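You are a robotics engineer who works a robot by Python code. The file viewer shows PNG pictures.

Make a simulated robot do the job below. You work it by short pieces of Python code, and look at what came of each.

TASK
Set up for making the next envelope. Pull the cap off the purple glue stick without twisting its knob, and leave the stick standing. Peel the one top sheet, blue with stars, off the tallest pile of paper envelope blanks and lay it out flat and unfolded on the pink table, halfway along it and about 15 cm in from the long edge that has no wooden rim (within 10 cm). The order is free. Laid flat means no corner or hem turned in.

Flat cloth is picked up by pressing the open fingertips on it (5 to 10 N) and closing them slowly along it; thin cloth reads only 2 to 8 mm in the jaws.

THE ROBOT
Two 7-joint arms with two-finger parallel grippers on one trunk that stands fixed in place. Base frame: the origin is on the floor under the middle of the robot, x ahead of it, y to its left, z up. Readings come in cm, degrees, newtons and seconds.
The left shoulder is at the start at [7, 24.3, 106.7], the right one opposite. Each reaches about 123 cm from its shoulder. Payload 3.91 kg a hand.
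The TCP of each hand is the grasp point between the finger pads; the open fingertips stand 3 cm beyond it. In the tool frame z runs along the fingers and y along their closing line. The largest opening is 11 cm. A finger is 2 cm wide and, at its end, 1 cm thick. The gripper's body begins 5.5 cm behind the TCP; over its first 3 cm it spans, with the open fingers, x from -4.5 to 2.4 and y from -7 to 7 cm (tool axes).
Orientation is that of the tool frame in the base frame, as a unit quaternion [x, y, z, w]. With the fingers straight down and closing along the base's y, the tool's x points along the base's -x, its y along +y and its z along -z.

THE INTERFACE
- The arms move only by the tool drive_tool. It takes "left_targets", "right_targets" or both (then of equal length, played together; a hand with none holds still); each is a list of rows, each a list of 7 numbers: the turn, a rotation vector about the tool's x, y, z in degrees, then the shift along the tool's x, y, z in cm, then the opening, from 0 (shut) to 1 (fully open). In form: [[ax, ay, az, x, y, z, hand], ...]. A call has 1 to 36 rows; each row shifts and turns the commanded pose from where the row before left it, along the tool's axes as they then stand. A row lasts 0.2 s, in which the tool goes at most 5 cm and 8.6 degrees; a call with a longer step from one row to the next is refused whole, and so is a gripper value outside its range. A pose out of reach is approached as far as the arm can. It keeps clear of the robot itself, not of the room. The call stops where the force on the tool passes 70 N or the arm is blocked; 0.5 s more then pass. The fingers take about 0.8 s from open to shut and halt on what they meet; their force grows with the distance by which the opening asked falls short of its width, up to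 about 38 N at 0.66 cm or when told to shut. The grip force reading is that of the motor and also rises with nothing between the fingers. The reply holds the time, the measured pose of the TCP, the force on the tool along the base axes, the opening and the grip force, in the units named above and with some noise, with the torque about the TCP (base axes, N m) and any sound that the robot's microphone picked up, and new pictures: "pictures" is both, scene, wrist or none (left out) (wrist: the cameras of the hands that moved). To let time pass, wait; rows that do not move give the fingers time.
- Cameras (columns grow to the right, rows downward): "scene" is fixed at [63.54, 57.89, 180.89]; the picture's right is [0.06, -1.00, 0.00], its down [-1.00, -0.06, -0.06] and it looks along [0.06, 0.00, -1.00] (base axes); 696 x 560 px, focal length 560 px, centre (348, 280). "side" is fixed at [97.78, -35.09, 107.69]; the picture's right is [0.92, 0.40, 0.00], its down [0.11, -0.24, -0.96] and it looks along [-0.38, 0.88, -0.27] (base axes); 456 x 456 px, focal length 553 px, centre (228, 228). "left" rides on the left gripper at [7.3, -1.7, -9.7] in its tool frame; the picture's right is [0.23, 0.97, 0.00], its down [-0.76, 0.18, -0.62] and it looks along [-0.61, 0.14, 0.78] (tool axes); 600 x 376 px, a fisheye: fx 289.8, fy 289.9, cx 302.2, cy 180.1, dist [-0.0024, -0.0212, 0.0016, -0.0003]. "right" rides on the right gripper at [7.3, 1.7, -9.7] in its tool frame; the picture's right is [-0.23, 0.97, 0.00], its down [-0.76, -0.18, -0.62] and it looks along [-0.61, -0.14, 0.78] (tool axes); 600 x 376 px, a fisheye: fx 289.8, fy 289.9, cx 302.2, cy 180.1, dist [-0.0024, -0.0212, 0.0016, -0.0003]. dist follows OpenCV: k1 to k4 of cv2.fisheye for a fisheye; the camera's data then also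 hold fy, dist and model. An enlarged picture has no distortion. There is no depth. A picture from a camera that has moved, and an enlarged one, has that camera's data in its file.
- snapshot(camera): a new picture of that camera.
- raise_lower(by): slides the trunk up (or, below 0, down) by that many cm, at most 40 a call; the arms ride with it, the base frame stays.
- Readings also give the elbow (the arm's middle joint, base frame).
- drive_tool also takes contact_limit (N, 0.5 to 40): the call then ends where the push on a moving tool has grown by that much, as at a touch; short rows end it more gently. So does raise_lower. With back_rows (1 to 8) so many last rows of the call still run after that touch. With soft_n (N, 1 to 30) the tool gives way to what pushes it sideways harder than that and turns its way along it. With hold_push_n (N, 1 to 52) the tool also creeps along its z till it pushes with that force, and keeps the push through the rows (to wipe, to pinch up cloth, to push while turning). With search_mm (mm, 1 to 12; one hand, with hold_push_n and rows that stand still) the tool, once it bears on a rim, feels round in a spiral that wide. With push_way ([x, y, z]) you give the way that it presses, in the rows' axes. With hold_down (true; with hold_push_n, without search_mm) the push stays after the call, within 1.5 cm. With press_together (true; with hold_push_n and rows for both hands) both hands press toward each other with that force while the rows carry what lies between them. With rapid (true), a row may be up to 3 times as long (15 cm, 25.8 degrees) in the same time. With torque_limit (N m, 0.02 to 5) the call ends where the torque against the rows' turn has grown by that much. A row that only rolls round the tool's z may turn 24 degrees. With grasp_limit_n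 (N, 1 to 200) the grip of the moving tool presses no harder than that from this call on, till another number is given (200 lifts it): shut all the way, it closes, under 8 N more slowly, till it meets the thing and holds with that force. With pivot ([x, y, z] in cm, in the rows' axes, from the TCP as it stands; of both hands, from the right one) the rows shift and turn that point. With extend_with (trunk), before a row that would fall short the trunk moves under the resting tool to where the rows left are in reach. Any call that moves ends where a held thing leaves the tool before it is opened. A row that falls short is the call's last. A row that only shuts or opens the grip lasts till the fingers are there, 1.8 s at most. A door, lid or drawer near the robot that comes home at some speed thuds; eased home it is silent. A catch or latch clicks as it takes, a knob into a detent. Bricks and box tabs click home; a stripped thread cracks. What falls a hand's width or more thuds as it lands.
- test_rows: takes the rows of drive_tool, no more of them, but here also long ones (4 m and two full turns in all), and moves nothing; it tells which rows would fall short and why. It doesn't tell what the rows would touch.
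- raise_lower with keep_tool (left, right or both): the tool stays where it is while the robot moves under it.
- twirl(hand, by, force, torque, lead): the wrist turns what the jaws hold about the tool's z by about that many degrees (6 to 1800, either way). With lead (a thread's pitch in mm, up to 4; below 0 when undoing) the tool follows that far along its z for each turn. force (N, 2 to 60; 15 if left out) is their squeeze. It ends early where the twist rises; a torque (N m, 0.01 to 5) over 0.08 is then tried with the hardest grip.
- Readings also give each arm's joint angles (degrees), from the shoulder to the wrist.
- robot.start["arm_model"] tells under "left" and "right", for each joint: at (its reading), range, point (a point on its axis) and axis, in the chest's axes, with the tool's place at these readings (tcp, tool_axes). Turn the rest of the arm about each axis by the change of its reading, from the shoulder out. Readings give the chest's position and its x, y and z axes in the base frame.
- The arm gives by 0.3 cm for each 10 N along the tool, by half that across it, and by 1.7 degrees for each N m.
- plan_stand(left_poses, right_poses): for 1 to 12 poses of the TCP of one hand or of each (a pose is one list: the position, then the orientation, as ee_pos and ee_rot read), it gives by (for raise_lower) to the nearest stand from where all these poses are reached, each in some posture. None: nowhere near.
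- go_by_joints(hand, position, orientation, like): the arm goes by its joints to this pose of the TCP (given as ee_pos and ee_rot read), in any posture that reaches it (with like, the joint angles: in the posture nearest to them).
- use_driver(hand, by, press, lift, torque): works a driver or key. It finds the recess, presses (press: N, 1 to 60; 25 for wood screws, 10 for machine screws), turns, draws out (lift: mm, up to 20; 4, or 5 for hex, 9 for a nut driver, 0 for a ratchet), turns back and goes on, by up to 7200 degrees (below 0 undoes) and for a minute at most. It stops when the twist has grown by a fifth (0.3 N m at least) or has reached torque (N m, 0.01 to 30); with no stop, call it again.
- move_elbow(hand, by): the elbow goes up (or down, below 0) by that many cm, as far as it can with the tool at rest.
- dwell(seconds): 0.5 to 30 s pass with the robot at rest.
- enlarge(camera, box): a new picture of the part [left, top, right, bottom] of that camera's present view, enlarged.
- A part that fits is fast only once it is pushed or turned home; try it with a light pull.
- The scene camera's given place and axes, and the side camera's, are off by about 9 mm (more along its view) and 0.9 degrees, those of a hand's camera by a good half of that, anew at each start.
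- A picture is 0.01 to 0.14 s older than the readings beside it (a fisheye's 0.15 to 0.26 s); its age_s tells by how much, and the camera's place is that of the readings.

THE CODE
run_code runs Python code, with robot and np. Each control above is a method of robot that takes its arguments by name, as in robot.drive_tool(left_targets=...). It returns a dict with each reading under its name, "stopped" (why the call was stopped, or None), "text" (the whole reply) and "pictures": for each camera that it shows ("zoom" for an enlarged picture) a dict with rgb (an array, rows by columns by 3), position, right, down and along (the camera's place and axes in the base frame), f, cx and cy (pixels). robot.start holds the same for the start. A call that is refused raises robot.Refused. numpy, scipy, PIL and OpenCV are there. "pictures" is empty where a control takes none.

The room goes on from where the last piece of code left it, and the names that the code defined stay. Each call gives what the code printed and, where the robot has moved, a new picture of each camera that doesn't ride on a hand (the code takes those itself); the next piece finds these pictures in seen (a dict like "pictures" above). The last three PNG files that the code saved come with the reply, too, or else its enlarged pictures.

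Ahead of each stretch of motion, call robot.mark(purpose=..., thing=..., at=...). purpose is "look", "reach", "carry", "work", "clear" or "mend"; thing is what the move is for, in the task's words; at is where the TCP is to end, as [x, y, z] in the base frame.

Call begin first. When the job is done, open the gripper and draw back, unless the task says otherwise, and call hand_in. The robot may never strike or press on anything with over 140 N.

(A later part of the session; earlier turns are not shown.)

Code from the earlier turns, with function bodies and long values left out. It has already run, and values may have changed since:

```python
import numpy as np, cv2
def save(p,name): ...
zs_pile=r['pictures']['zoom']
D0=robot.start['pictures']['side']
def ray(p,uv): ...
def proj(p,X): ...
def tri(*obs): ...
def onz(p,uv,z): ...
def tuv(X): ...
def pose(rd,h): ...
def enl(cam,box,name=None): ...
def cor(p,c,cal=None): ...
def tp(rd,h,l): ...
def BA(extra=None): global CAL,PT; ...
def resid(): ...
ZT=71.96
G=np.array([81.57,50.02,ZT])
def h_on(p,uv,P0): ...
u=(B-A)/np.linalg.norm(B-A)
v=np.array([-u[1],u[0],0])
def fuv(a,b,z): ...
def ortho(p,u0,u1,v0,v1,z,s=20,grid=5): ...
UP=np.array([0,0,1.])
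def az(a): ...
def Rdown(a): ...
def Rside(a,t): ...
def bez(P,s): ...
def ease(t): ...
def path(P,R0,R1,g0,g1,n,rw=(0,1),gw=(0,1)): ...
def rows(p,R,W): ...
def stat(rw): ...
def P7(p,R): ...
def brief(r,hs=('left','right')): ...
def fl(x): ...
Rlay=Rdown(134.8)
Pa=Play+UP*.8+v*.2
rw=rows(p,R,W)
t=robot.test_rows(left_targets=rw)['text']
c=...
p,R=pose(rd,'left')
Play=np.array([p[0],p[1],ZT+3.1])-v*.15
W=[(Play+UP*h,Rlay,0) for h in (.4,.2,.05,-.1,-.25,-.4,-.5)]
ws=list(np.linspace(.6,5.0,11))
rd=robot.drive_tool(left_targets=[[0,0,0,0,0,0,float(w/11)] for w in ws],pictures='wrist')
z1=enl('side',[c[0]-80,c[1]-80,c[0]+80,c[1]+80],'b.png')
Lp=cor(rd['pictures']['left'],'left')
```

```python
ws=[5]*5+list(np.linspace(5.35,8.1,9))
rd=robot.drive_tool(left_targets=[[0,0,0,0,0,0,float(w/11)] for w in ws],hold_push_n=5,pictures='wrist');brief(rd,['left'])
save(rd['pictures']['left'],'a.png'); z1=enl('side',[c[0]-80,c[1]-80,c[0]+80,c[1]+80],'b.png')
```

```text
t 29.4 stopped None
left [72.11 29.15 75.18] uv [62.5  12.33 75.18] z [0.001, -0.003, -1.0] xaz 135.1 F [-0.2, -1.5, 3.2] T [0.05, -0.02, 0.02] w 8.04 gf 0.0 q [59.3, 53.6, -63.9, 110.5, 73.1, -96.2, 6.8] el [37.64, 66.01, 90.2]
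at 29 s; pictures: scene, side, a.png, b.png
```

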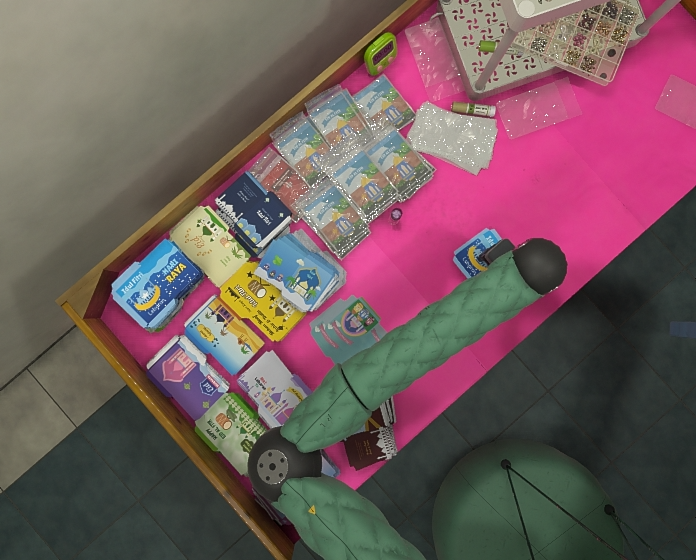

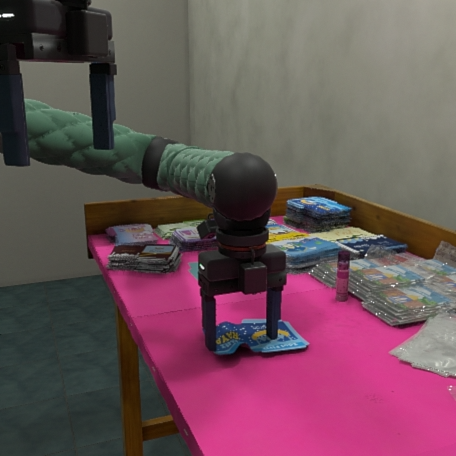

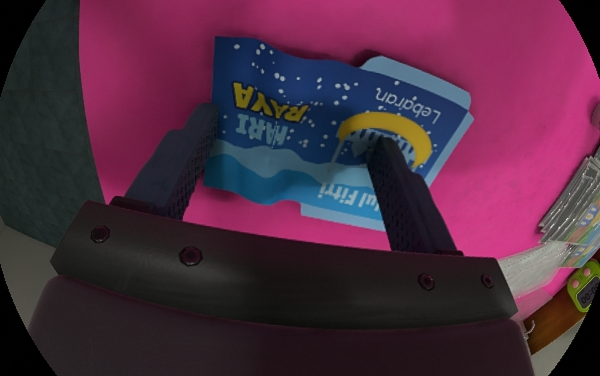

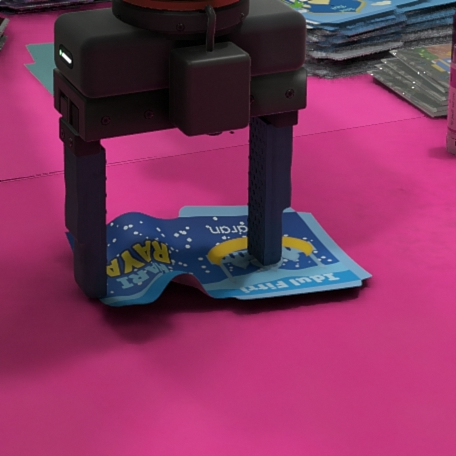

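```python
z2=enl('side',[195,275,315,395],'a.png'); z3=enl('left',[170,20,380,220],'b.png'); z4=enl('right',[330,0,560,130],'c.png')
print(rd['text'])
```

```text
time: 29.4
left_ee_pos: [72.11, 29.15, 75.18]
left_ee_rot: [0.382, 0.924, -0.001, 0.001]
left_ft_force: [-0.2, -1.5, 3.2]
left_mean force: [-0.31, 0.11, 4.6]
left_wrist_torque: [0.05, -0.02, 0.02]
left_width: 8.04
left_grip_force: 0.0
left_joint angles: [59.3, 53.6, -63.9, 110.5, 73.1, -96.2, 6.8]
left_elbow: [37.64, 66.01, 90.2]
right_ee_pos: [63.9, 5.56, 103.6]
right_ee_rot: [0.001, 1.0, -0.001, -0.001]
right_ft_force: [0.1, 0.7, -0.7]
right_mean force: [0.21, -0.09, -0.03]
right_wrist_torque: [0.03, 0.01, -0.02]
right_width: 11.01
right_grip_force: 0.1
right_joint angles: [88.3, 22.4, -69.3, 110.7, -84.6, 109.2, -91.1]
right_elbow: [58.4, -41.78, 106.63]
left joints allow a turn about the tool's z of: [180.0, -170.0]
trunk travel left (down, up): [-51.1, 42.9]
chest position: [0.98, 0.21, 106.47]
chest axes: [[1.0, -0.0001, -0.0094], [0.0, 1.0, -0.0022], [0.0094, 0.0022, 1.0]]
at 29 s; pictures: a.png, b.png, c.png
```

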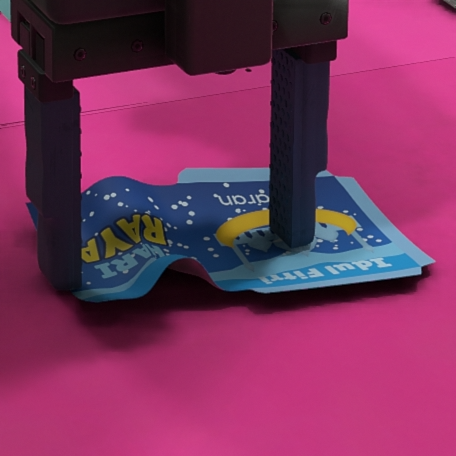

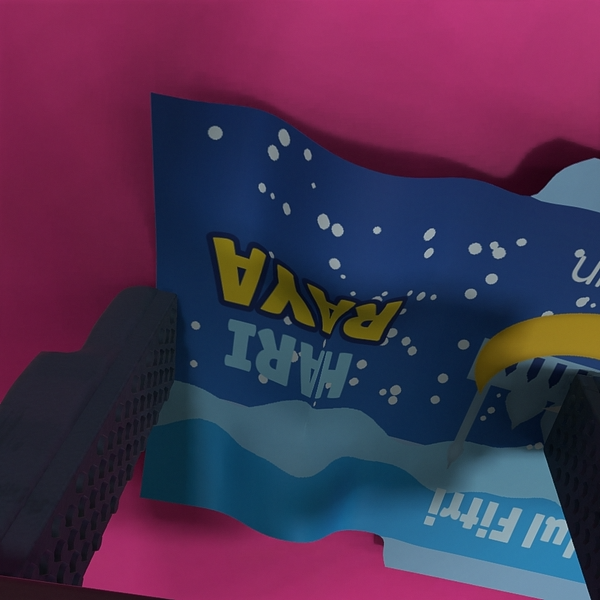

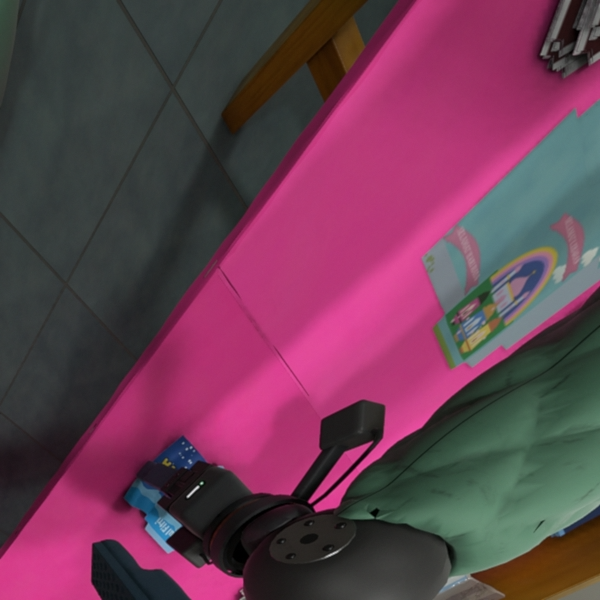

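```python
p,R=pose(rd,'left')
Pu=p+UP*5
robot.mark(purpose='clear',thing='top sheet, blue with stars',at=fl(Pu))
W=path([p,Pu],R,Rlay,8.1/11,8.1/11,6)
rd=robot.drive_tool(left_targets=rows(p,R,W),pictures='wrist');brief(rd,['left'])
save(rd['pictures']['left'],'a.png'); z2=enl('side',[195,275,315,395],'b.png')
```

```text
t 31.2 stopped None
left [72.29 29.18 80.01] uv [62.61 12.48 80.01] z [0.0, 0.006, -1.0] xaz 134.6 F [-0.3, 0.3, -0.4] T [-0.02, -0.01, 0.0] w 8.09 gf 0.0 q [62.1, 53.6, -62.2, 111.5, 75.8, -100.2, 7.1] el [38.56, 65.65, 91.9]
at 31 s; pictures: scene, side, a.png, b.png
```

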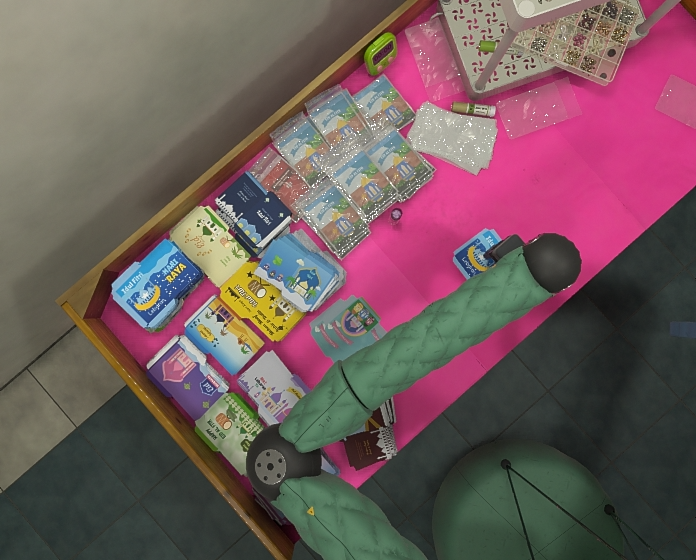

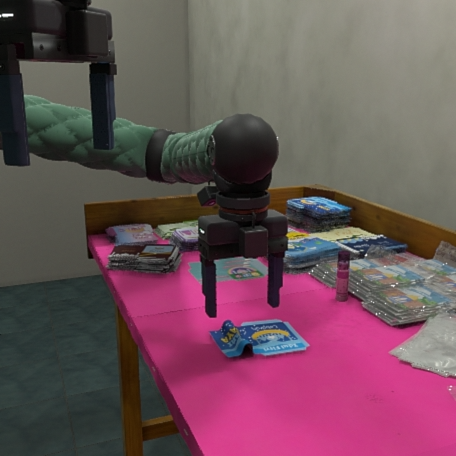

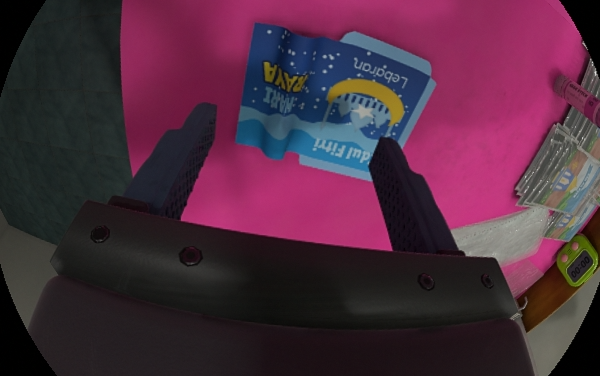

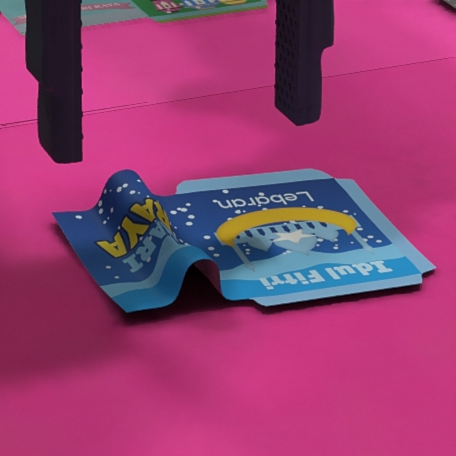

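```python
zA=enl('side',[200,300,276,376],'a.png'); zB=enl('left',[215,5,385,175],'b.png'); 
cc=proj(cor(robot.snapshot(camera='right')['pictures']['right'],'right'),fuv(62.6,12,72));print(cc)
zC=enl('right',[cc[0]-50,max(0,cc[1]-50),cc[0]+50,max(0,cc[1]-50)+100],'c.png')
```

```text
[462.33  64.82]
at 31 s; pictures: a.png, b.png, c.png
```

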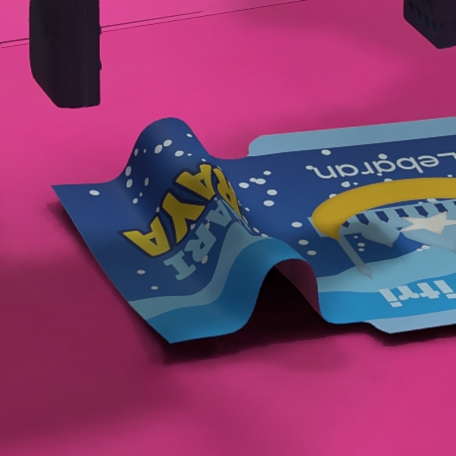

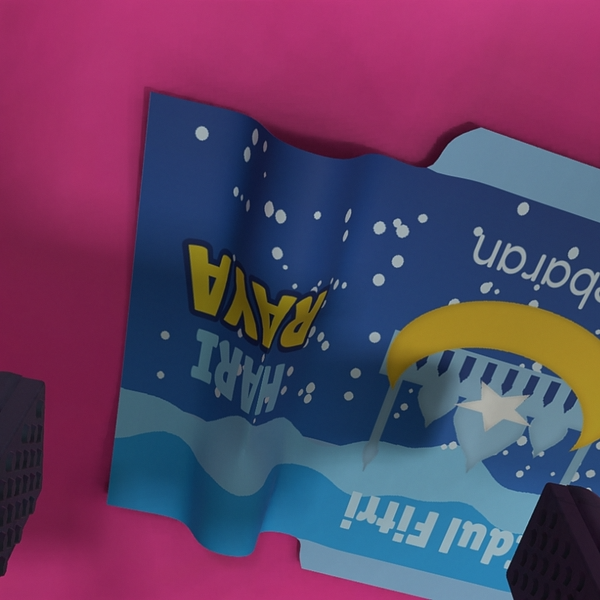

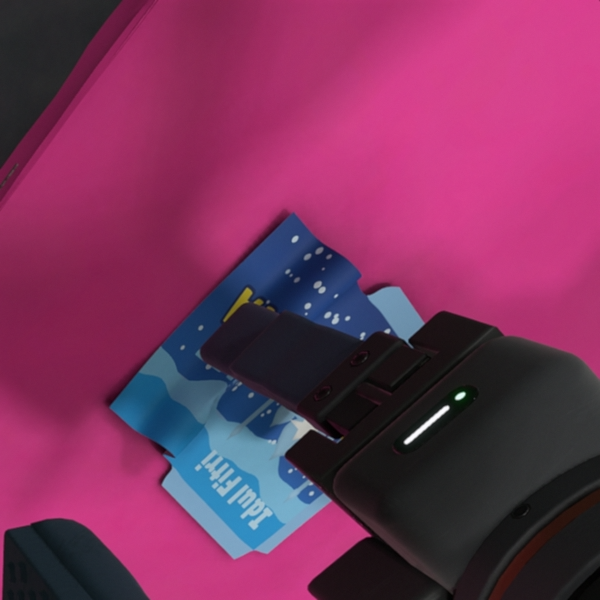

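```python
a=cor(zA,'side');b=cor(zB,'left');c3=cor(zC,'right')
for n,o in dict(cornerL=[(a,(50,185)),(b,(149,91)),(c3,(293,212))],cornerR=[(a,(169,344)),(b,(107,503)),(c3,(110,407))],dot=[(a,(94,193)),(b,(202,133)),(c3,(295,239))],
   dot2=[(a,(140,272)),(b,(165,335)),(c3,(199,327))],dot3=[(a,(154,288)),(b,(159,367)),(c3,(185,345))],crestR=[(a,(295,259)),(b,(238,556))],crestL=[(a,(168,117)),(b,(250,117))],
   notchR=[(a,(367,322)),(b,(299,540)),(c3,(173,459))],star=[(a,(428,224)),(b,(492,408))],flapL=[(a,(262,135)),(b,(479,128)),(c3,(399,286))],dot4=[(a,(245,186)),(b,(380,227))],dot5=[(a,(271,192)),(b,(398,261))]).items():
    X,e=tri(*o);print(n,tuv(X),e)
a2=cor(z2,'side');Lp=cor(rd['pictures']['left'],'left')
for n,o in dict(endR=[(a2,(436,268)),(c3,(268,553))],flapR=[(a2,(421,283)),(c3,(236,560))],endL=[(a2,(353,179)),(Lp,(436,84))],flapL=[(a2,(322,168)),(Lp,(430,63))],flapR2=[(a2,(266,306)),(c3,(163,484))]).items():
    X,e=tri(*o);print(n,tuv(X),e)
```

```text
cornerL [58.23  9.11 72.43] [0.03, 0.1, 0.1]
cornerR [66.48  8.98 72.43] [0.05, 0.08, 0.07]
dot [58.69 10.06 72.26] [0.03, 0.1, 0.11]
dot2 [62.5   9.78 72.04] [0.01, 0.1, 0.09]
dot3 [63.23  9.81 72.03] [0.04, 0.06, 0.08]
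crestR [66.39 12.01 73.83] [0.08, 0.08]
crestL [58.35 11.44 73.8 ] [0.58, 0.58]
notchR [66.6  13.47 72.13] [0.11, 0.2, 0.28]
star [62.7  16.94 72.05] [0.01, 0.01]
flapL [57.56 14.8  72.47] [0.06, 0.1, 0.13]
dot4 [59.63 13.56 72.23] [0.0, 0.0]
dot5 [60.14 14.04 72.22] [0.02, 0.02]
endR [66.85 20.77 72.06] [0.0, 0.0]
flapR [67.87 19.63 72.21] [0.05, 0.05]
endL [59.35 21.21 72.17] [0.08, 0.08]
flapL [58.16 20.32 72.22] [0.2, 0.2]
flapR2 [67.35 13.8  72.15] [0.0, 0.0]
at 31 s; pictures: none, as the robot has not moved
```

```python
rd=robot.dwell(seconds=2)
zA2=enl('side',[200,300,276,376]); save(np.hstack([zA['rgb'],zA2['rgb']]),'a.png')
```

```text
at 33 s; pictures: scene, side, a.png
```

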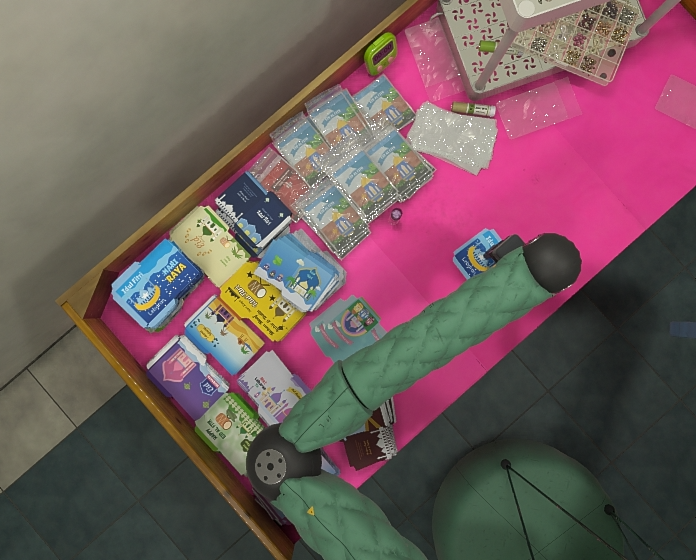

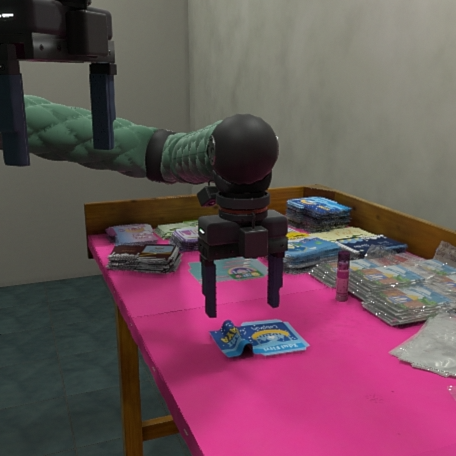

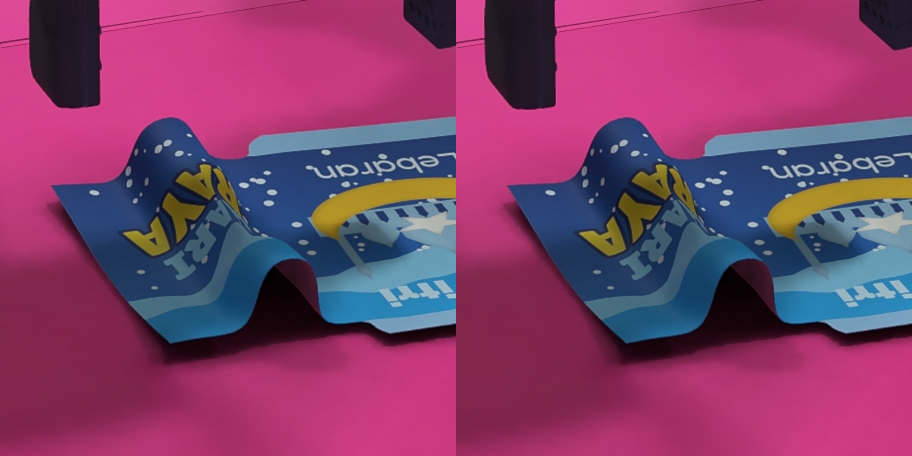

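```python
zB2=enl('left',[232,50,332,150],'a.png'); zB3=enl('left',[290,60,390,160],'b.png'); zA3=enl('side',[208,315,258,365],'c.png')
```

```text
at 33 s; pictures: a.png, b.png, c.png
```

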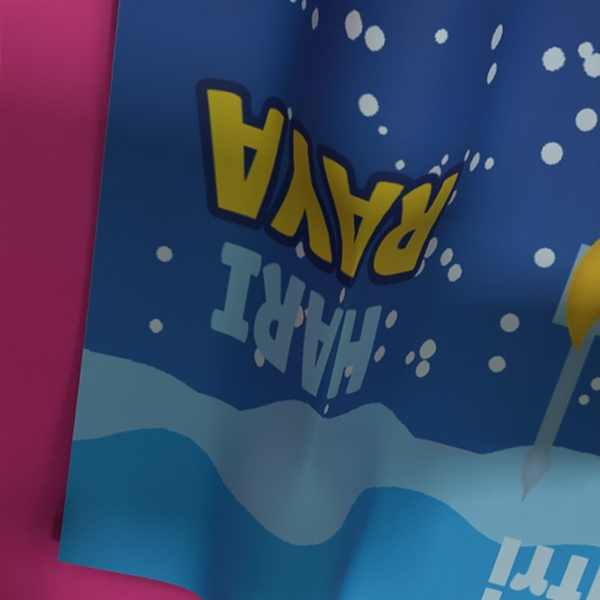

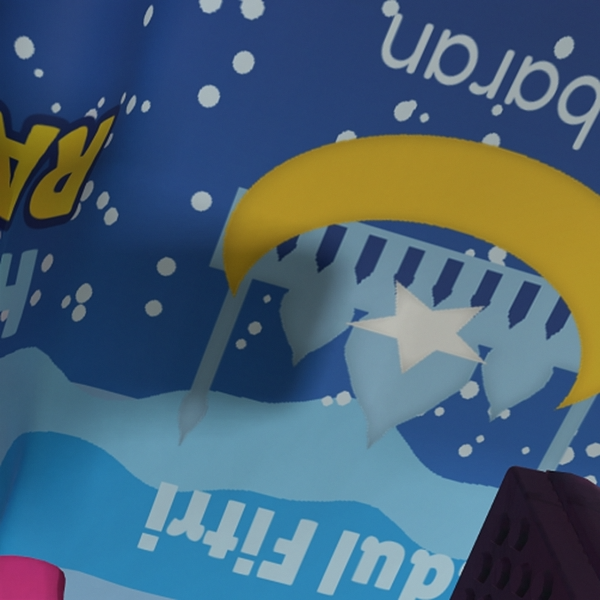

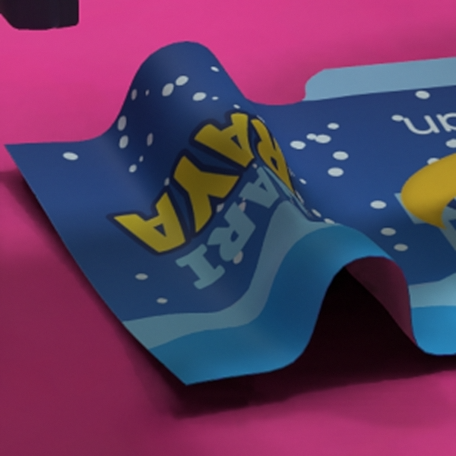

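```python
tex=ortho(cor(zs_pile,'scene'),11.5,21.5,48.5,58.5,78,60,100)
save(np.hstack([np.ascontiguousarray(tex[::-1,::-1]),zB2['rgb']]),'a.png')
a=cor(zA3,'side');b=cor(zB2,'left')
for n,(pa,pb) in dict(Abase=((108,216),(205,88)),Atop=((161,254),(215,210)),Itop=((193,289),(212,335)),Ibase=((175,262),(222,242)),Ytop=((203,239),(274,233)),Ybase=((158,190),(290,137)),A2base=((196,143),(325,158)),A2top=((250,163),(350,273)),dotR=((237,257),(260,357)),d1=((377,205),(509,322)),d2=((401,247),(497,364))).items():
    X,e=tri((a,pa),(b,pb));print(n,tuv(X),e)
```

```text
Abase [60.65 10.04 72.13] [0.08, 0.08]
Atop [61.94 10.36 72.04] [0.03, 0.03]
Itop [63.32 10.43 72.12] [0.11, 0.11]
Ibase [62.27 10.47 72.05] [0.04, 0.04]
Ytop [62.   11.03 72.2 ] [0.03, 0.03]
Ybase [60.81 10.9  72.5 ] [0.18, 0.18]
A2base [60.78 11.4  73.18] [0.05, 0.05]
A2top [61.86 11.87 73.26] [0.05, 0.05]
dotR [63.31 11.08 72.52] [0.05, 0.05]
d1 [62.34 13.77 72.45] [0.05, 0.05]
d2 [63.04 13.85 72.05] [0.03, 0.03]
at 33 s; pictures: a.png
```

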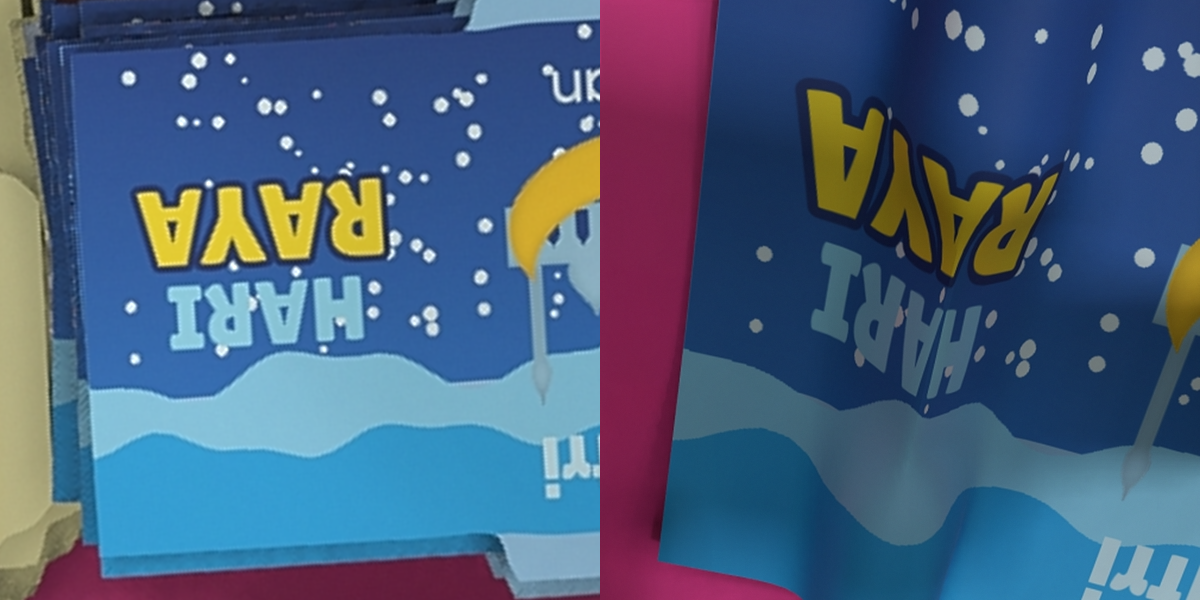

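```python
p,R=pose(rd,'left')
Pm=fuv(63.0,12.1,ZT+3.2)
robot.mark(purpose='mend',thing='top sheet, blue with stars',at=fl(Pm))
W=path([p,Pm+UP*3,Pm+UP*.25],R,Rlay,8.1/11,2.9/11,8,gw=(0,.4))
rd=robot.drive_tool(left_targets=rows(p,R,W));brief(rd,['left'])
z0=enl('side',[195,285,295,385])
ws=[2.9]*7+list(np.linspace(3.22,5.2,7))+[5.2]*2
rd=robot.drive_tool(left_targets=[[0,0,0,0,0,0,float(w/11)] for w in ws],hold_push_n=10,grasp_limit_n=200,pictures='wrist');brief(rd,['left']);print(rd.get('left_mean force'))
z1=enl('side',[195,285,295,385]);save(np.hstack([z0['rgb'],z1['rgb']]),'a.png'); z3=enl('left',[190,20,400,220],'b.png'); save(rd['pictures']['left'],'c.png')
```

```text
t 35.3 stopped None
left [72.3  28.42 75.23] uv [63.16 11.95 75.23] z [-0.004, -0.005, -1.0] xaz 134.8 F [0.8, -0.5, 0.3] T [0.04, -0.03, 0.03] w 5.28 gf 0.0 q [59.1, 52.8, -63.3, 110.4, 73.2, -97.0, 7.0] el [38.32, 65.39, 89.63]
t 39.1 stopped None
left [72.22 28.54 75.09] uv [63.01 11.98 75.09] z [0.004, 0.0, -1.0] xaz 135.0 F [-1.7, -0.7, 9.4] T [0.13, -0.1, 0.05] w 5.15 gf 0.1 q [58.8, 52.8, -63.3, 110.3, 72.5, -96.8, 7.0] el [38.07, 65.4, 89.57]
[-1.28, -0.96, 9.49]
at 39 s; pictures: scene, side, a.png, b.png, c.png
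```

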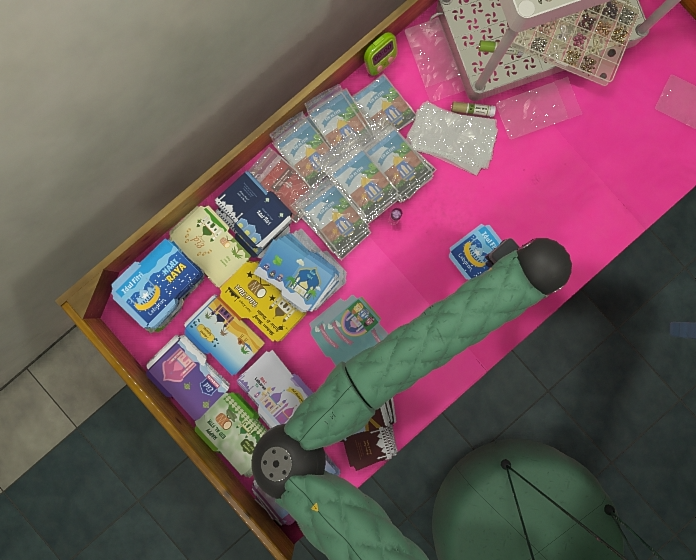

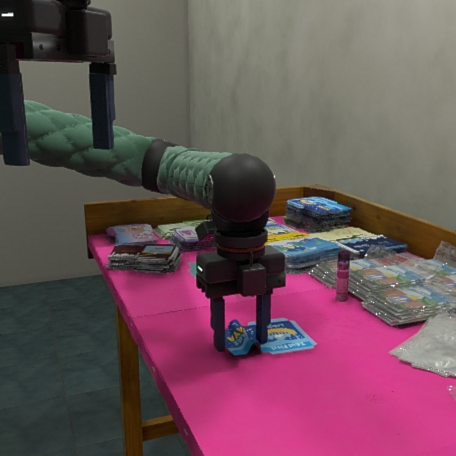

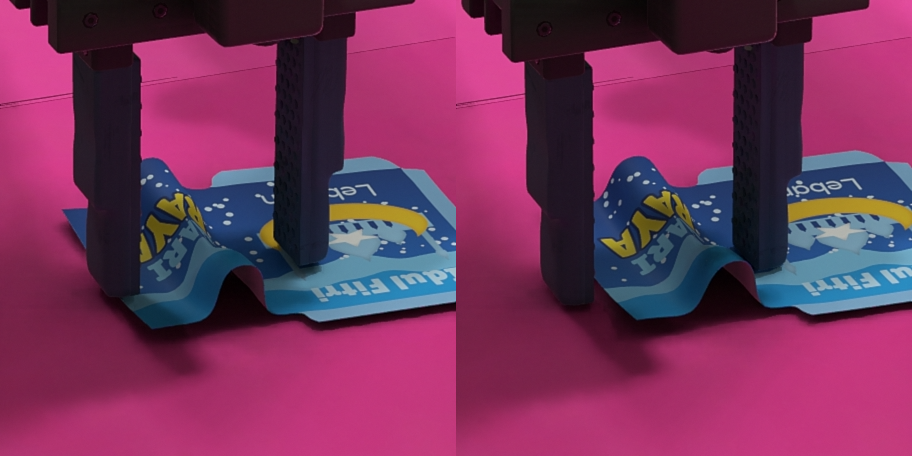

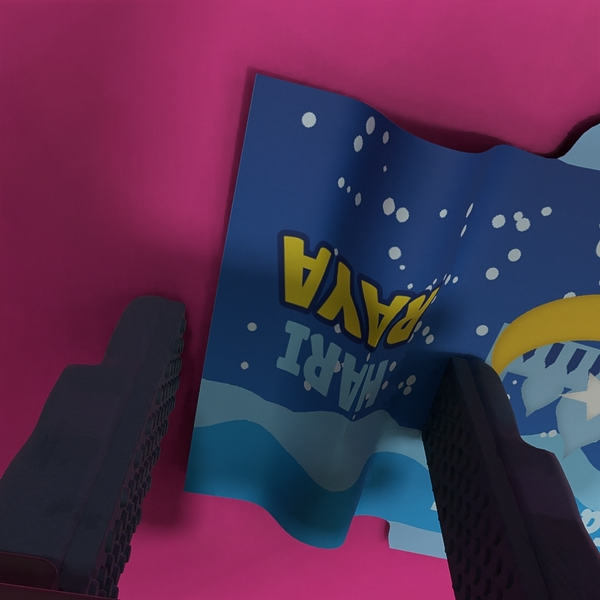

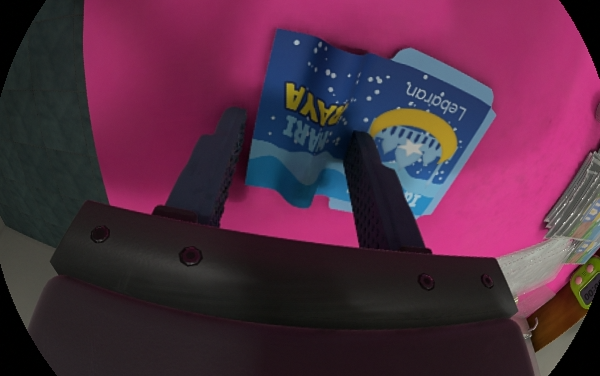

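```python
b=cor(z3,'left')
for n,uv,z in [('cornerL',(256,73),72.4),('cornerR',(186,491),72.4),('edge mid',(207,345),72.15),('dot2',(251,327),72.1),('dot3',(246,365),72.1),('Itop',(278,367),72.1),('Ibase',(287,322),72.1),('Ytop',(322,318),72.2),('dotR',(312,385),72.5),('3dots',(410,382),72.1)]:
    print(n,tuv(onz(b,uv,z)))
p,R=pose(rd,'left')
for sy in(-1,1):
    X=p+R@np.array([1,sy*2.575,3]);print(tuv(X),proj(b,X))
```

```text
cornerL [58.32 10.08 72.4 ]
cornerR [66.71  9.86 72.4 ]
edge mid [63.15  9.88 72.15]
dot2 [62.61 10.66 72.1 ]
dot3 [63.45 10.69 72.1 ]
Itop [63.36 11.32 72.1 ]
Ibase [62.36 11.31 72.1 ]
Ytop [62.09 11.94 72.2 ]
dotR [63.39 12.02 72.5 ]
3dots [63.13 14.01 72.1 ]
[62.03  9.41 72.08] [189.33 285.  ]
[62.02 14.56 72.1 ] [453.89 338.73]
at 39 s; pictures: none, as the robot has not moved
```

```python
Pm=fuv(63.15,13.05,ZT+3.2)
robot.mark(purpose='mend',thing='top sheet, blue with stars',at=fl(Pm))
W=[(p+UP*.5,Rlay,5.2/11),(p+UP*1.0,Rlay,5.2/11),((p*.6+Pm*.4)+UP*1.2,Rlay,4.2/11),((p*.2+Pm*.8)+UP*1.2,Rlay,3.2/11),(Pm+UP*1.1,Rlay,2.5/11),(Pm+UP*.95,Rlay,2.5/11),(Pm+UP*.75,Rlay,2.5/11),(Pm+UP*.55,Rlay,2.5/11),(Pm+UP*.4,Rlay,2.5/11)]
rd=robot.drive_tool(left_targets=rows(p,R,W));brief(rd,['left'])
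z0=enl('side',[195,285,295,385])
p,R=pose(rd,'left')
if abs(rd['left_width']-2.5)<.3:
    q=np.array([Pm[0],Pm[1],p[2]])
    rw=rows(p,R,[(q,R,2.5/11)])+[[0,0,0,0,0,0,2.5/11]]*6
    rd=robot.drive_tool(left_targets=rw,hold_push_n=10);brief(rd,['left']);print(rd.get('left_mean force'))
def share(rd):
    F=np.array(rd['left_ft_force']);T=np.array(rd['left_wrist_torque']);return (T@u-0.03*(F@v))/F[2]*100
print('centre of pressure along v',share(rd))
z1=enl('side',[195,285,295,385]);save(np.hstack([z0['rgb'],z1['rgb']]),'a.png'); z3=enl('left',[190,20,400,220],'b.png')
```

```text
t 41.8 stopped None
left [73.02 29.17 75.14] uv [63.13 12.99 75.14] z [-0.003, -0.003, -1.0] xaz 135.0 F [0.6, -0.4, 2.8] T [0.01, -0.01, 0.02] w 2.46 gf 0.0 q [59.0, 52.8, -62.9, 109.2, 73.0, -96.9, 5.8] el [38.23, 65.3, 89.68]
t 43.5 stopped None
left [73.13 29.19 75.09] uv [63.19 13.08 75.09] z [-0.004, -0.0, -1.0] xaz 135.0 F [-1.5, 1.3, 9.5] T [0.05, 0.07, -0.02] w 2.46 gf 0.3 q [58.9, 52.7, -63.0, 108.9, 72.9, -97.0, 5.7] el [38.46, 65.27, 89.93]
[-1.29, 0.05, 9.3]
centre of pressure along v -0.10505875662087603
at 44 s; pictures: scene, side, a.png, b.png
```

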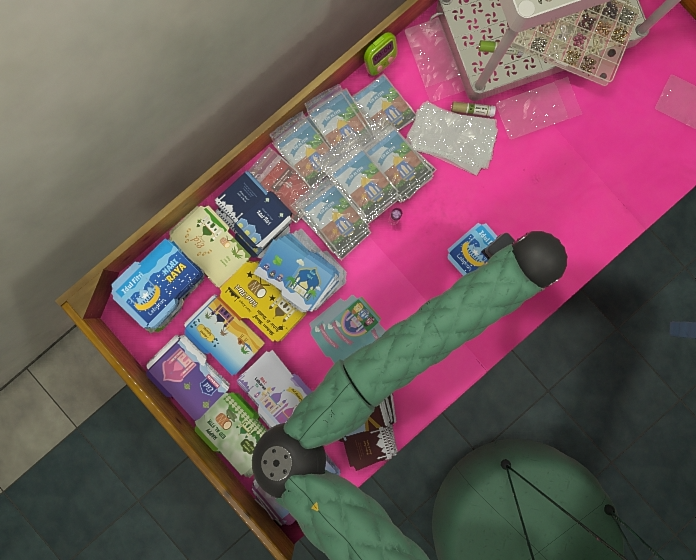

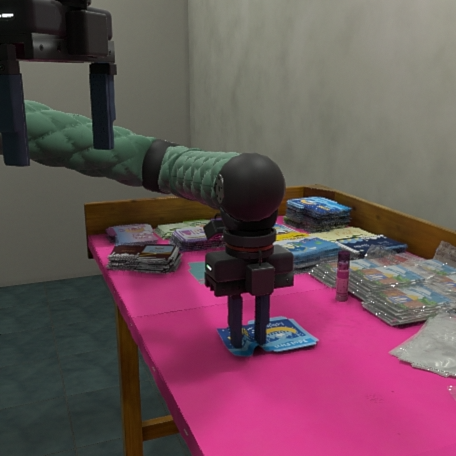

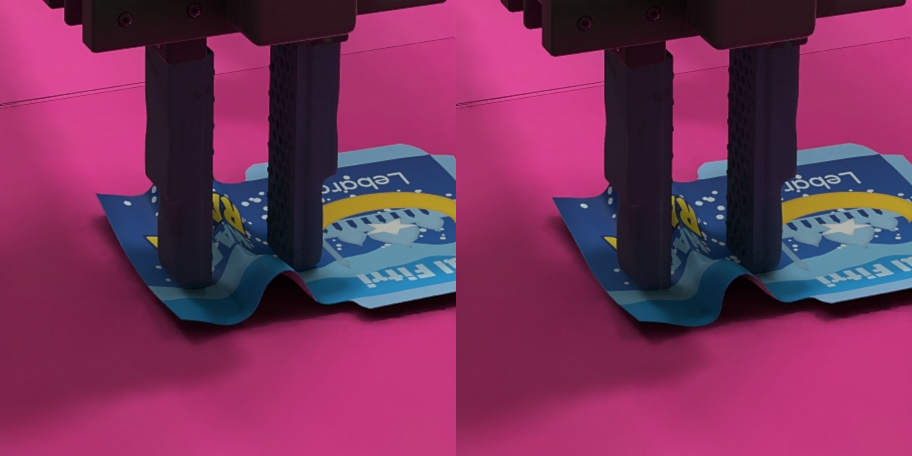

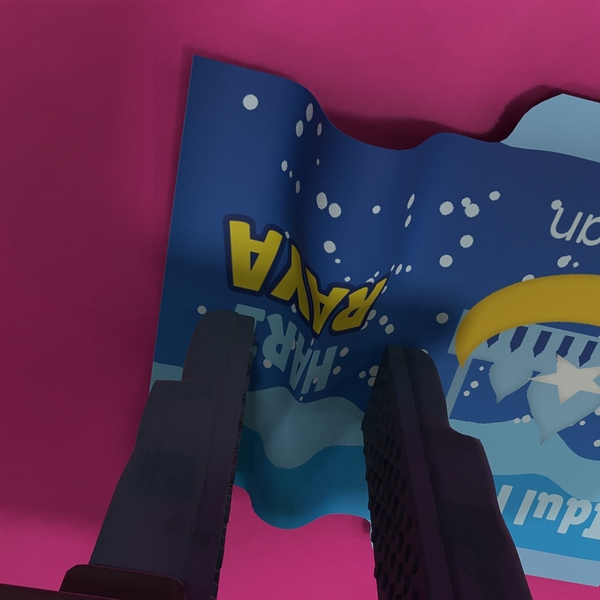

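```python
ws=[2.85,3.2,3.55,3.9,4.25,4.6,4.6,4.6]
rd=robot.drive_tool(left_targets=[[0,0,0,0,0,0,float(w/11)] for w in ws],hold_push_n=11,pictures='wrist');brief(rd,['left']);print(rd.get('left_mean force'),share(rd))
z1=enl('side',[200,275,325,400],'a.png'); z3=enl('left',[190,20,400,220],'b.png')
```

```text
t 45.3 stopped None
left [73.13 29.18 75.07] uv [63.2  13.08 75.07] z [0.0, 0.0, -1.0] xaz 134.5 F [-0.7, -1.7, 11.3] T [0.04, -0.09, -0.01] w 4.54 gf 0.1 q [58.9, 52.7, -63.0, 109.0, 72.6, -96.9, 5.3] el [38.28, 65.29, 89.86]
[-1.69, -0.79, 10.8] 1.2644240750326414
at 45 s; pictures: scene, side, a.png, b.png
```

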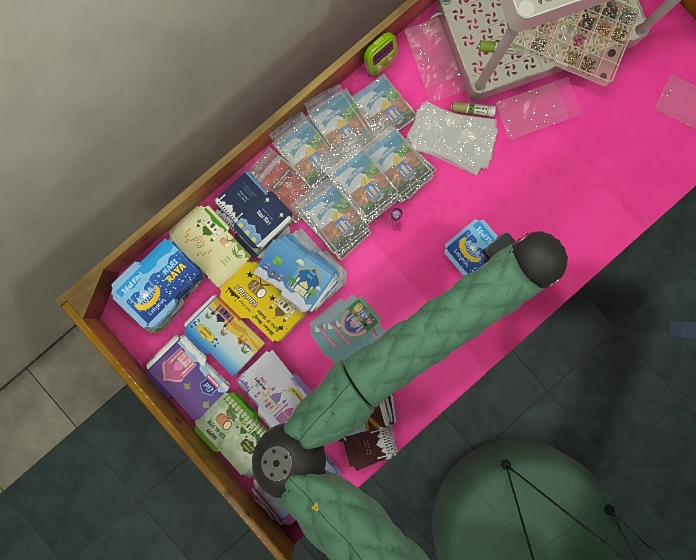

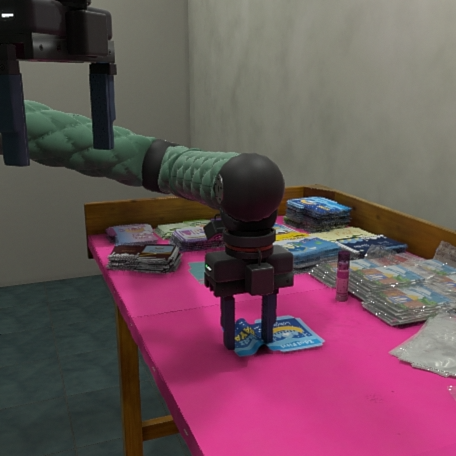

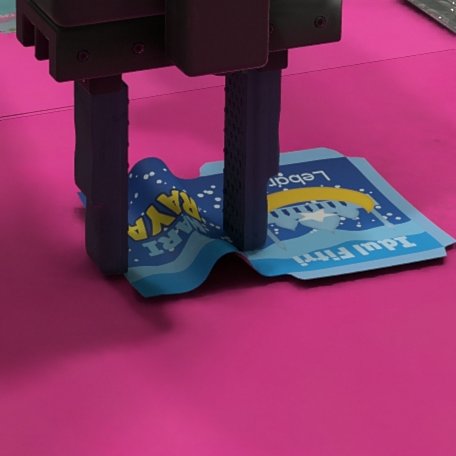

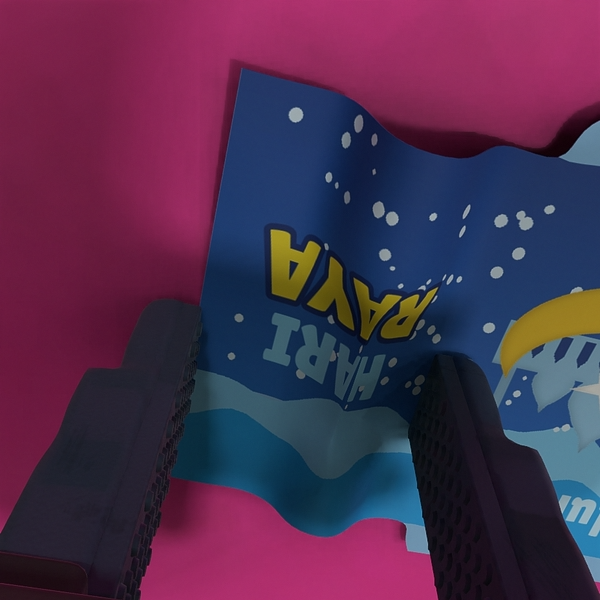

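```python
b=cor(z3,'left')
for n,uv,z in [('cornerL',(242,67),72.4),('edge mid',(197,340),72.1),('dot2',(239,318),72.1),('dot3',(232,356),72.1),('Itop',(264,358),72.1),('Ibase',(274,314),72.1),('Ytop',(311,310),72.2),('dotR',(301,374),72.4),('tuck',(347,405),72.6),('3dots',(419,381),72.1)]:
    print(n,tuv(onz(b,uv,z)))
z4=enl('left',[270,85,370,185],'a.png'); z5=enl('side',[228,315,278,365],'b.png')
cc=proj(cor(robot.snapshot(camera='right')['pictures']['right'],'right'),fuv(63,14,72));z6=enl('right',[cc[0]-35,cc[1]-35,cc[0]+35,cc[1]+35],'c.png')
```

```text
cornerL [58.44 11.05 72.4 ]
edge mid [63.27 10.83 72.1 ]
dot2 [62.64 11.57 72.1 ]
dot3 [63.48 11.54 72.1 ]
Itop [63.39 12.17 72.1 ]
Ibase [62.42 12.21 72.1 ]
Ytop [62.15 12.87 72.2 ]
dotR [63.43 12.93 72.4 ]
tuck [63.82 13.95 72.6 ]
3dots [63.26 15.35 72.1 ]
at 45 s; pictures: a.png, b.png, c.png
```

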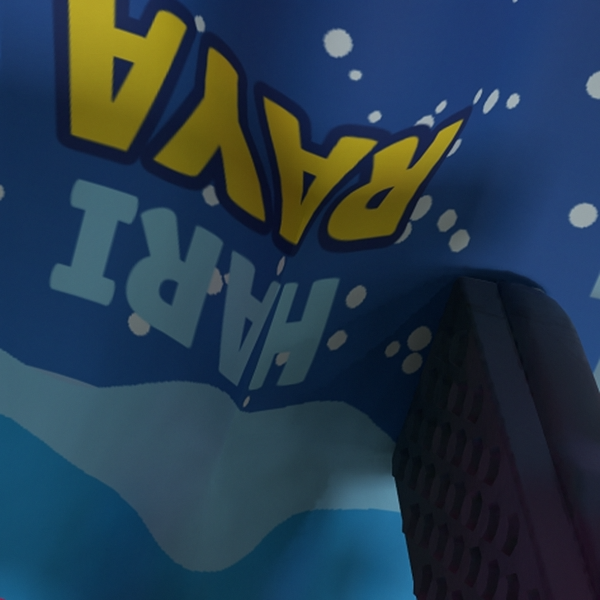

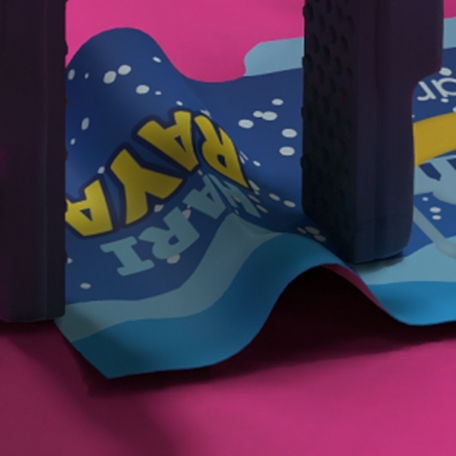

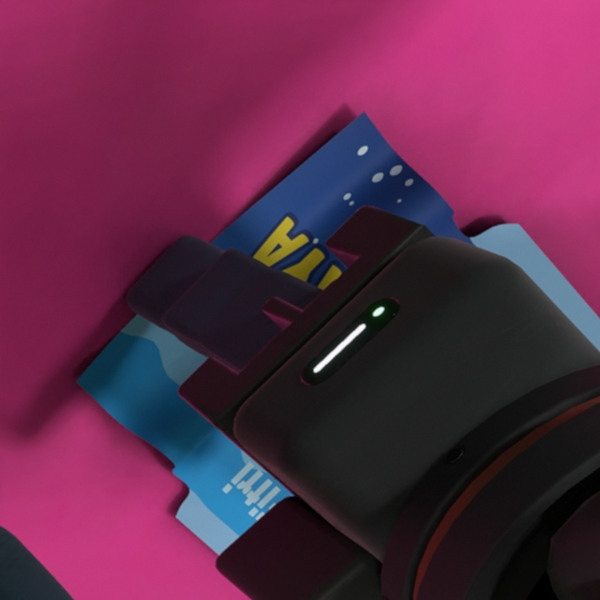

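```python
def hop(Pm,w0,w1,R1,h=1.3):
    p,R=pose(rd,'left');p0=p.copy()
    pc=p-UP*0.03*rd['left_ft_force'][2]
    W=[(p+UP*.4,R,w0/11),(p+UP*(h-.3),R,w0/11),((p*.6+Pm*.4)+UP*h,R1,(.6*w0+.4*w1)/11),((p*.2+Pm*.8)+UP*h,R1,(.2*w0+.8*w1)/11),(Pm+UP*(h-.2),R1,w1/11),(Pm+UP*.8,R1,w1/11),(Pm+UP*.5,R1,w1/11),(Pm+UP*.25,R1,w1/11),(Pm+UP*.05,R1,w1/11)]
    return rows(pc,R,W)
Pm=fuv(63.7,14.0,ZT+3.2)
robot.mark(purpose='mend',thing='top sheet, blue with stars',at=fl(Pm))
rd=robot.drive_tool(left_targets=hop(Pm,4.6,2.2,Rlay));brief(rd,['left'])
z0=enl('side',[200,275,325,400])
rw=[[0,0,0,0,0,0,2.2/11]]*7+[[0,0,0,0,.2,0,(2.2+.4*i)/11] for i in range(1,7)]+[[0,0,0,0,0,0,4.6/11]]*2
rd=robot.drive_tool(left_targets=rw,hold_push_n=28);brief(rd,['left']);print(rd.get('left_mean force'),share(rd))
z1=enl('side',[200,275,325,400]);save(np.hstack([z0['rgb'],z1['rgb']]),'a.png'); z3=enl('left',[190,20,400,220],'b.png')
```

```text
t 47.6 stopped None
left [74.19 29.54 75.13] uv [63.69 14.08 75.13] z [-0.004, -0.0, -1.0] xaz 135.1 F [-1.0, 0.2, 3.4] T [0.01, -0.02, 0.0] w 2.14 gf 0.5 q [59.1, 52.2, -62.7, 107.5, 72.9, -97.2, 4.8] el [38.57, 65.25, 89.93]
t 50.8 stopped None
left [75.03 30.23 74.93] uv [63.8  15.16 74.93] z [0.0, 0.0, -1.0] xaz 135.1 F [-5.1, -5.5, 27.9] T [0.14, -0.07, -0.01] w 4.4 gf 0.1 q [59.1, 52.0, -62.5, 105.9, 72.5, -96.8, 3.3] el [38.4, 64.78, 89.58]
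[-5.11, -4.97, 27.25] 1.3375113669503007
at 51 s; pictures: scene, side, a.png, b.png
```

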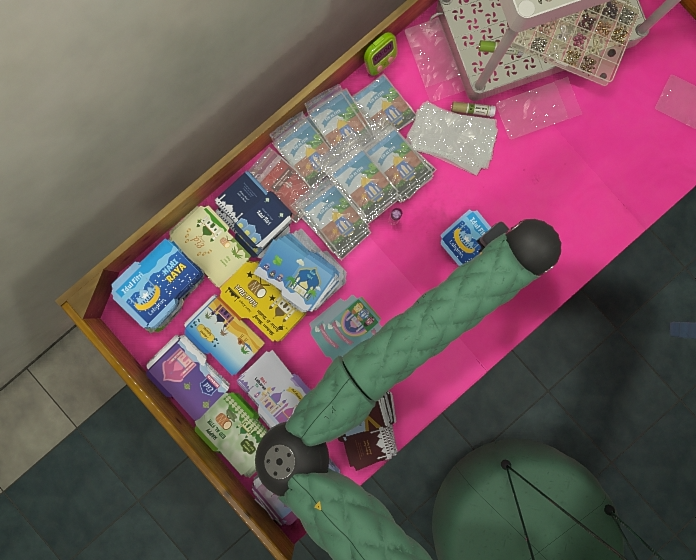

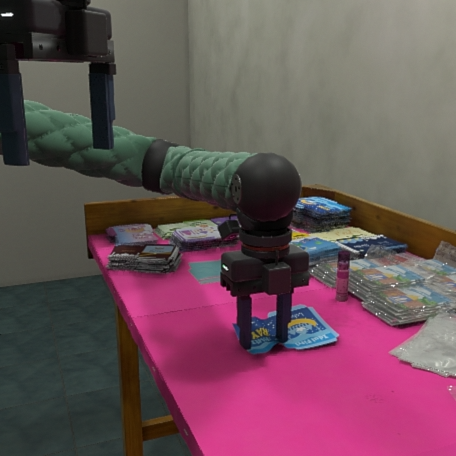

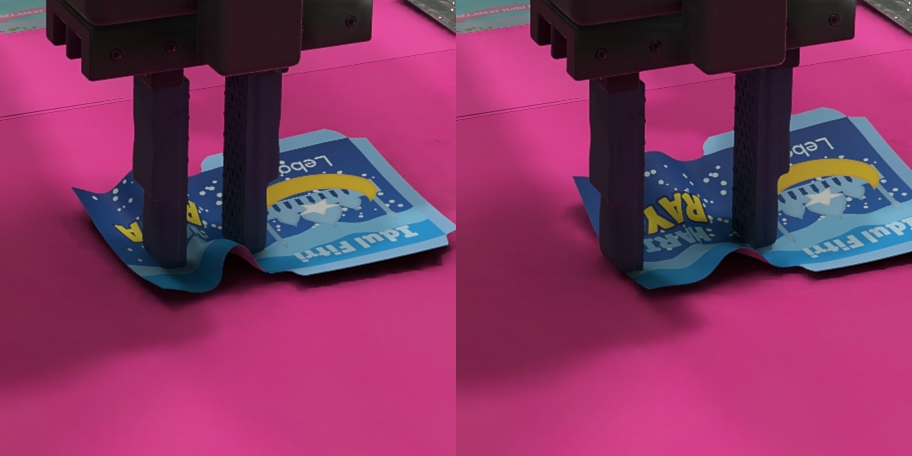

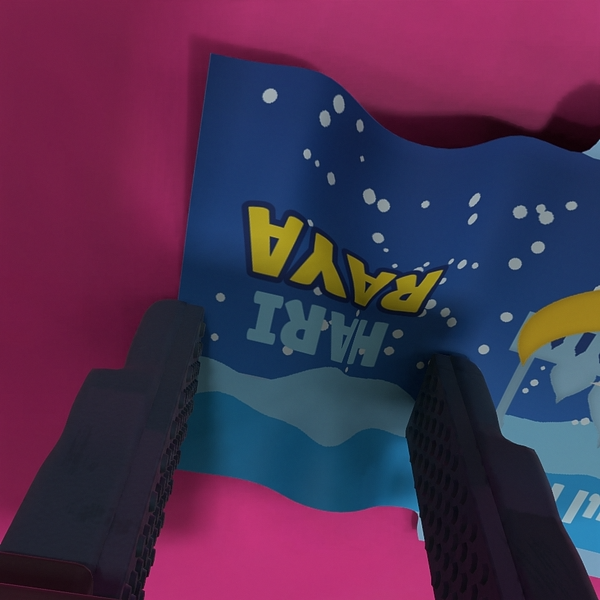

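```python
z4=enl('left',[265,80,365,180],'a.png'); z5=enl('side',[240,310,290,360],'b.png')
b=cor(z3,'left')
for n,uv,z in [('dot2',(220,297),72.0),('dot3',(213,336),72.0),('Itop',(248,339),72.0),('dotR',(288,351),72.0),('tuck',(347,370),72.1),('3dots',(422,365),72.0)]:
    print(n,tuv(onz(b,uv,z)))
```

```text
dot2 [62.83 13.18 72.  ]
dot3 [63.66 13.15 72.  ]
Itop [63.58 13.83 72.  ]
dotR [63.67 14.65 72.  ]
tuck [63.77 15.88 72.1 ]
3dots [63.39 17.34 72.  ]
at 51 s; pictures: a.png, b.png
```

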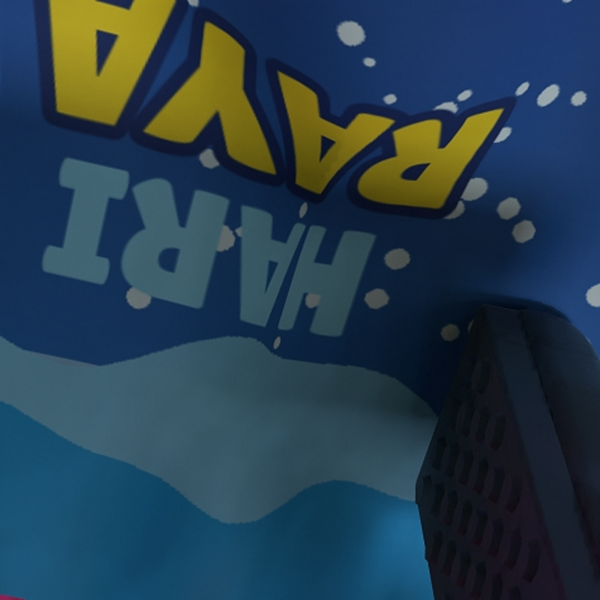

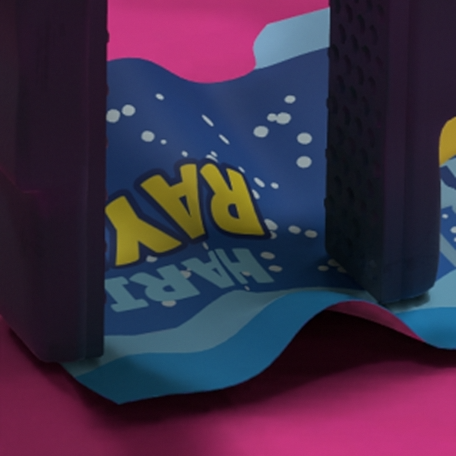

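```python
rw=[[-.15,0,0,0,0,0,4.6/11]]*3+[[0,0,0,0,0,0,4.6/11]]*2+[[0,0,0,0,.2,0,(4.6+.4*i)/11] for i in range(1,4)]+[[0,0,0,0,0,0,5.8/11]]*2
rd=robot.drive_tool(left_targets=rw,hold_push_n=42);brief(rd,['left']);print(rd.get('left_mean force'),share(rd))
z1=enl('side',[215,270,350,405],'a.png'); z3=enl('left',[190,20,400,220],'b.png')
```

```text
t 53.0 stopped None
left [75.42 30.62 75.06] uv [63.79 15.72 75.06] z [0.003, 0.001, -1.0] xaz 134.8 F [-10.1, -4.9, 43.5] T [-0.11, 0.27, -0.03] w 5.62 gf 0.1 q [59.1, 51.9, -62.4, 105.2, 72.3, -96.7, 2.5] el [38.69, 64.96, 89.44]
[-8.93, -5.32, 41.45] 0.11376599541160554
at 53 s; pictures: scene, side, a.png, b.png
```

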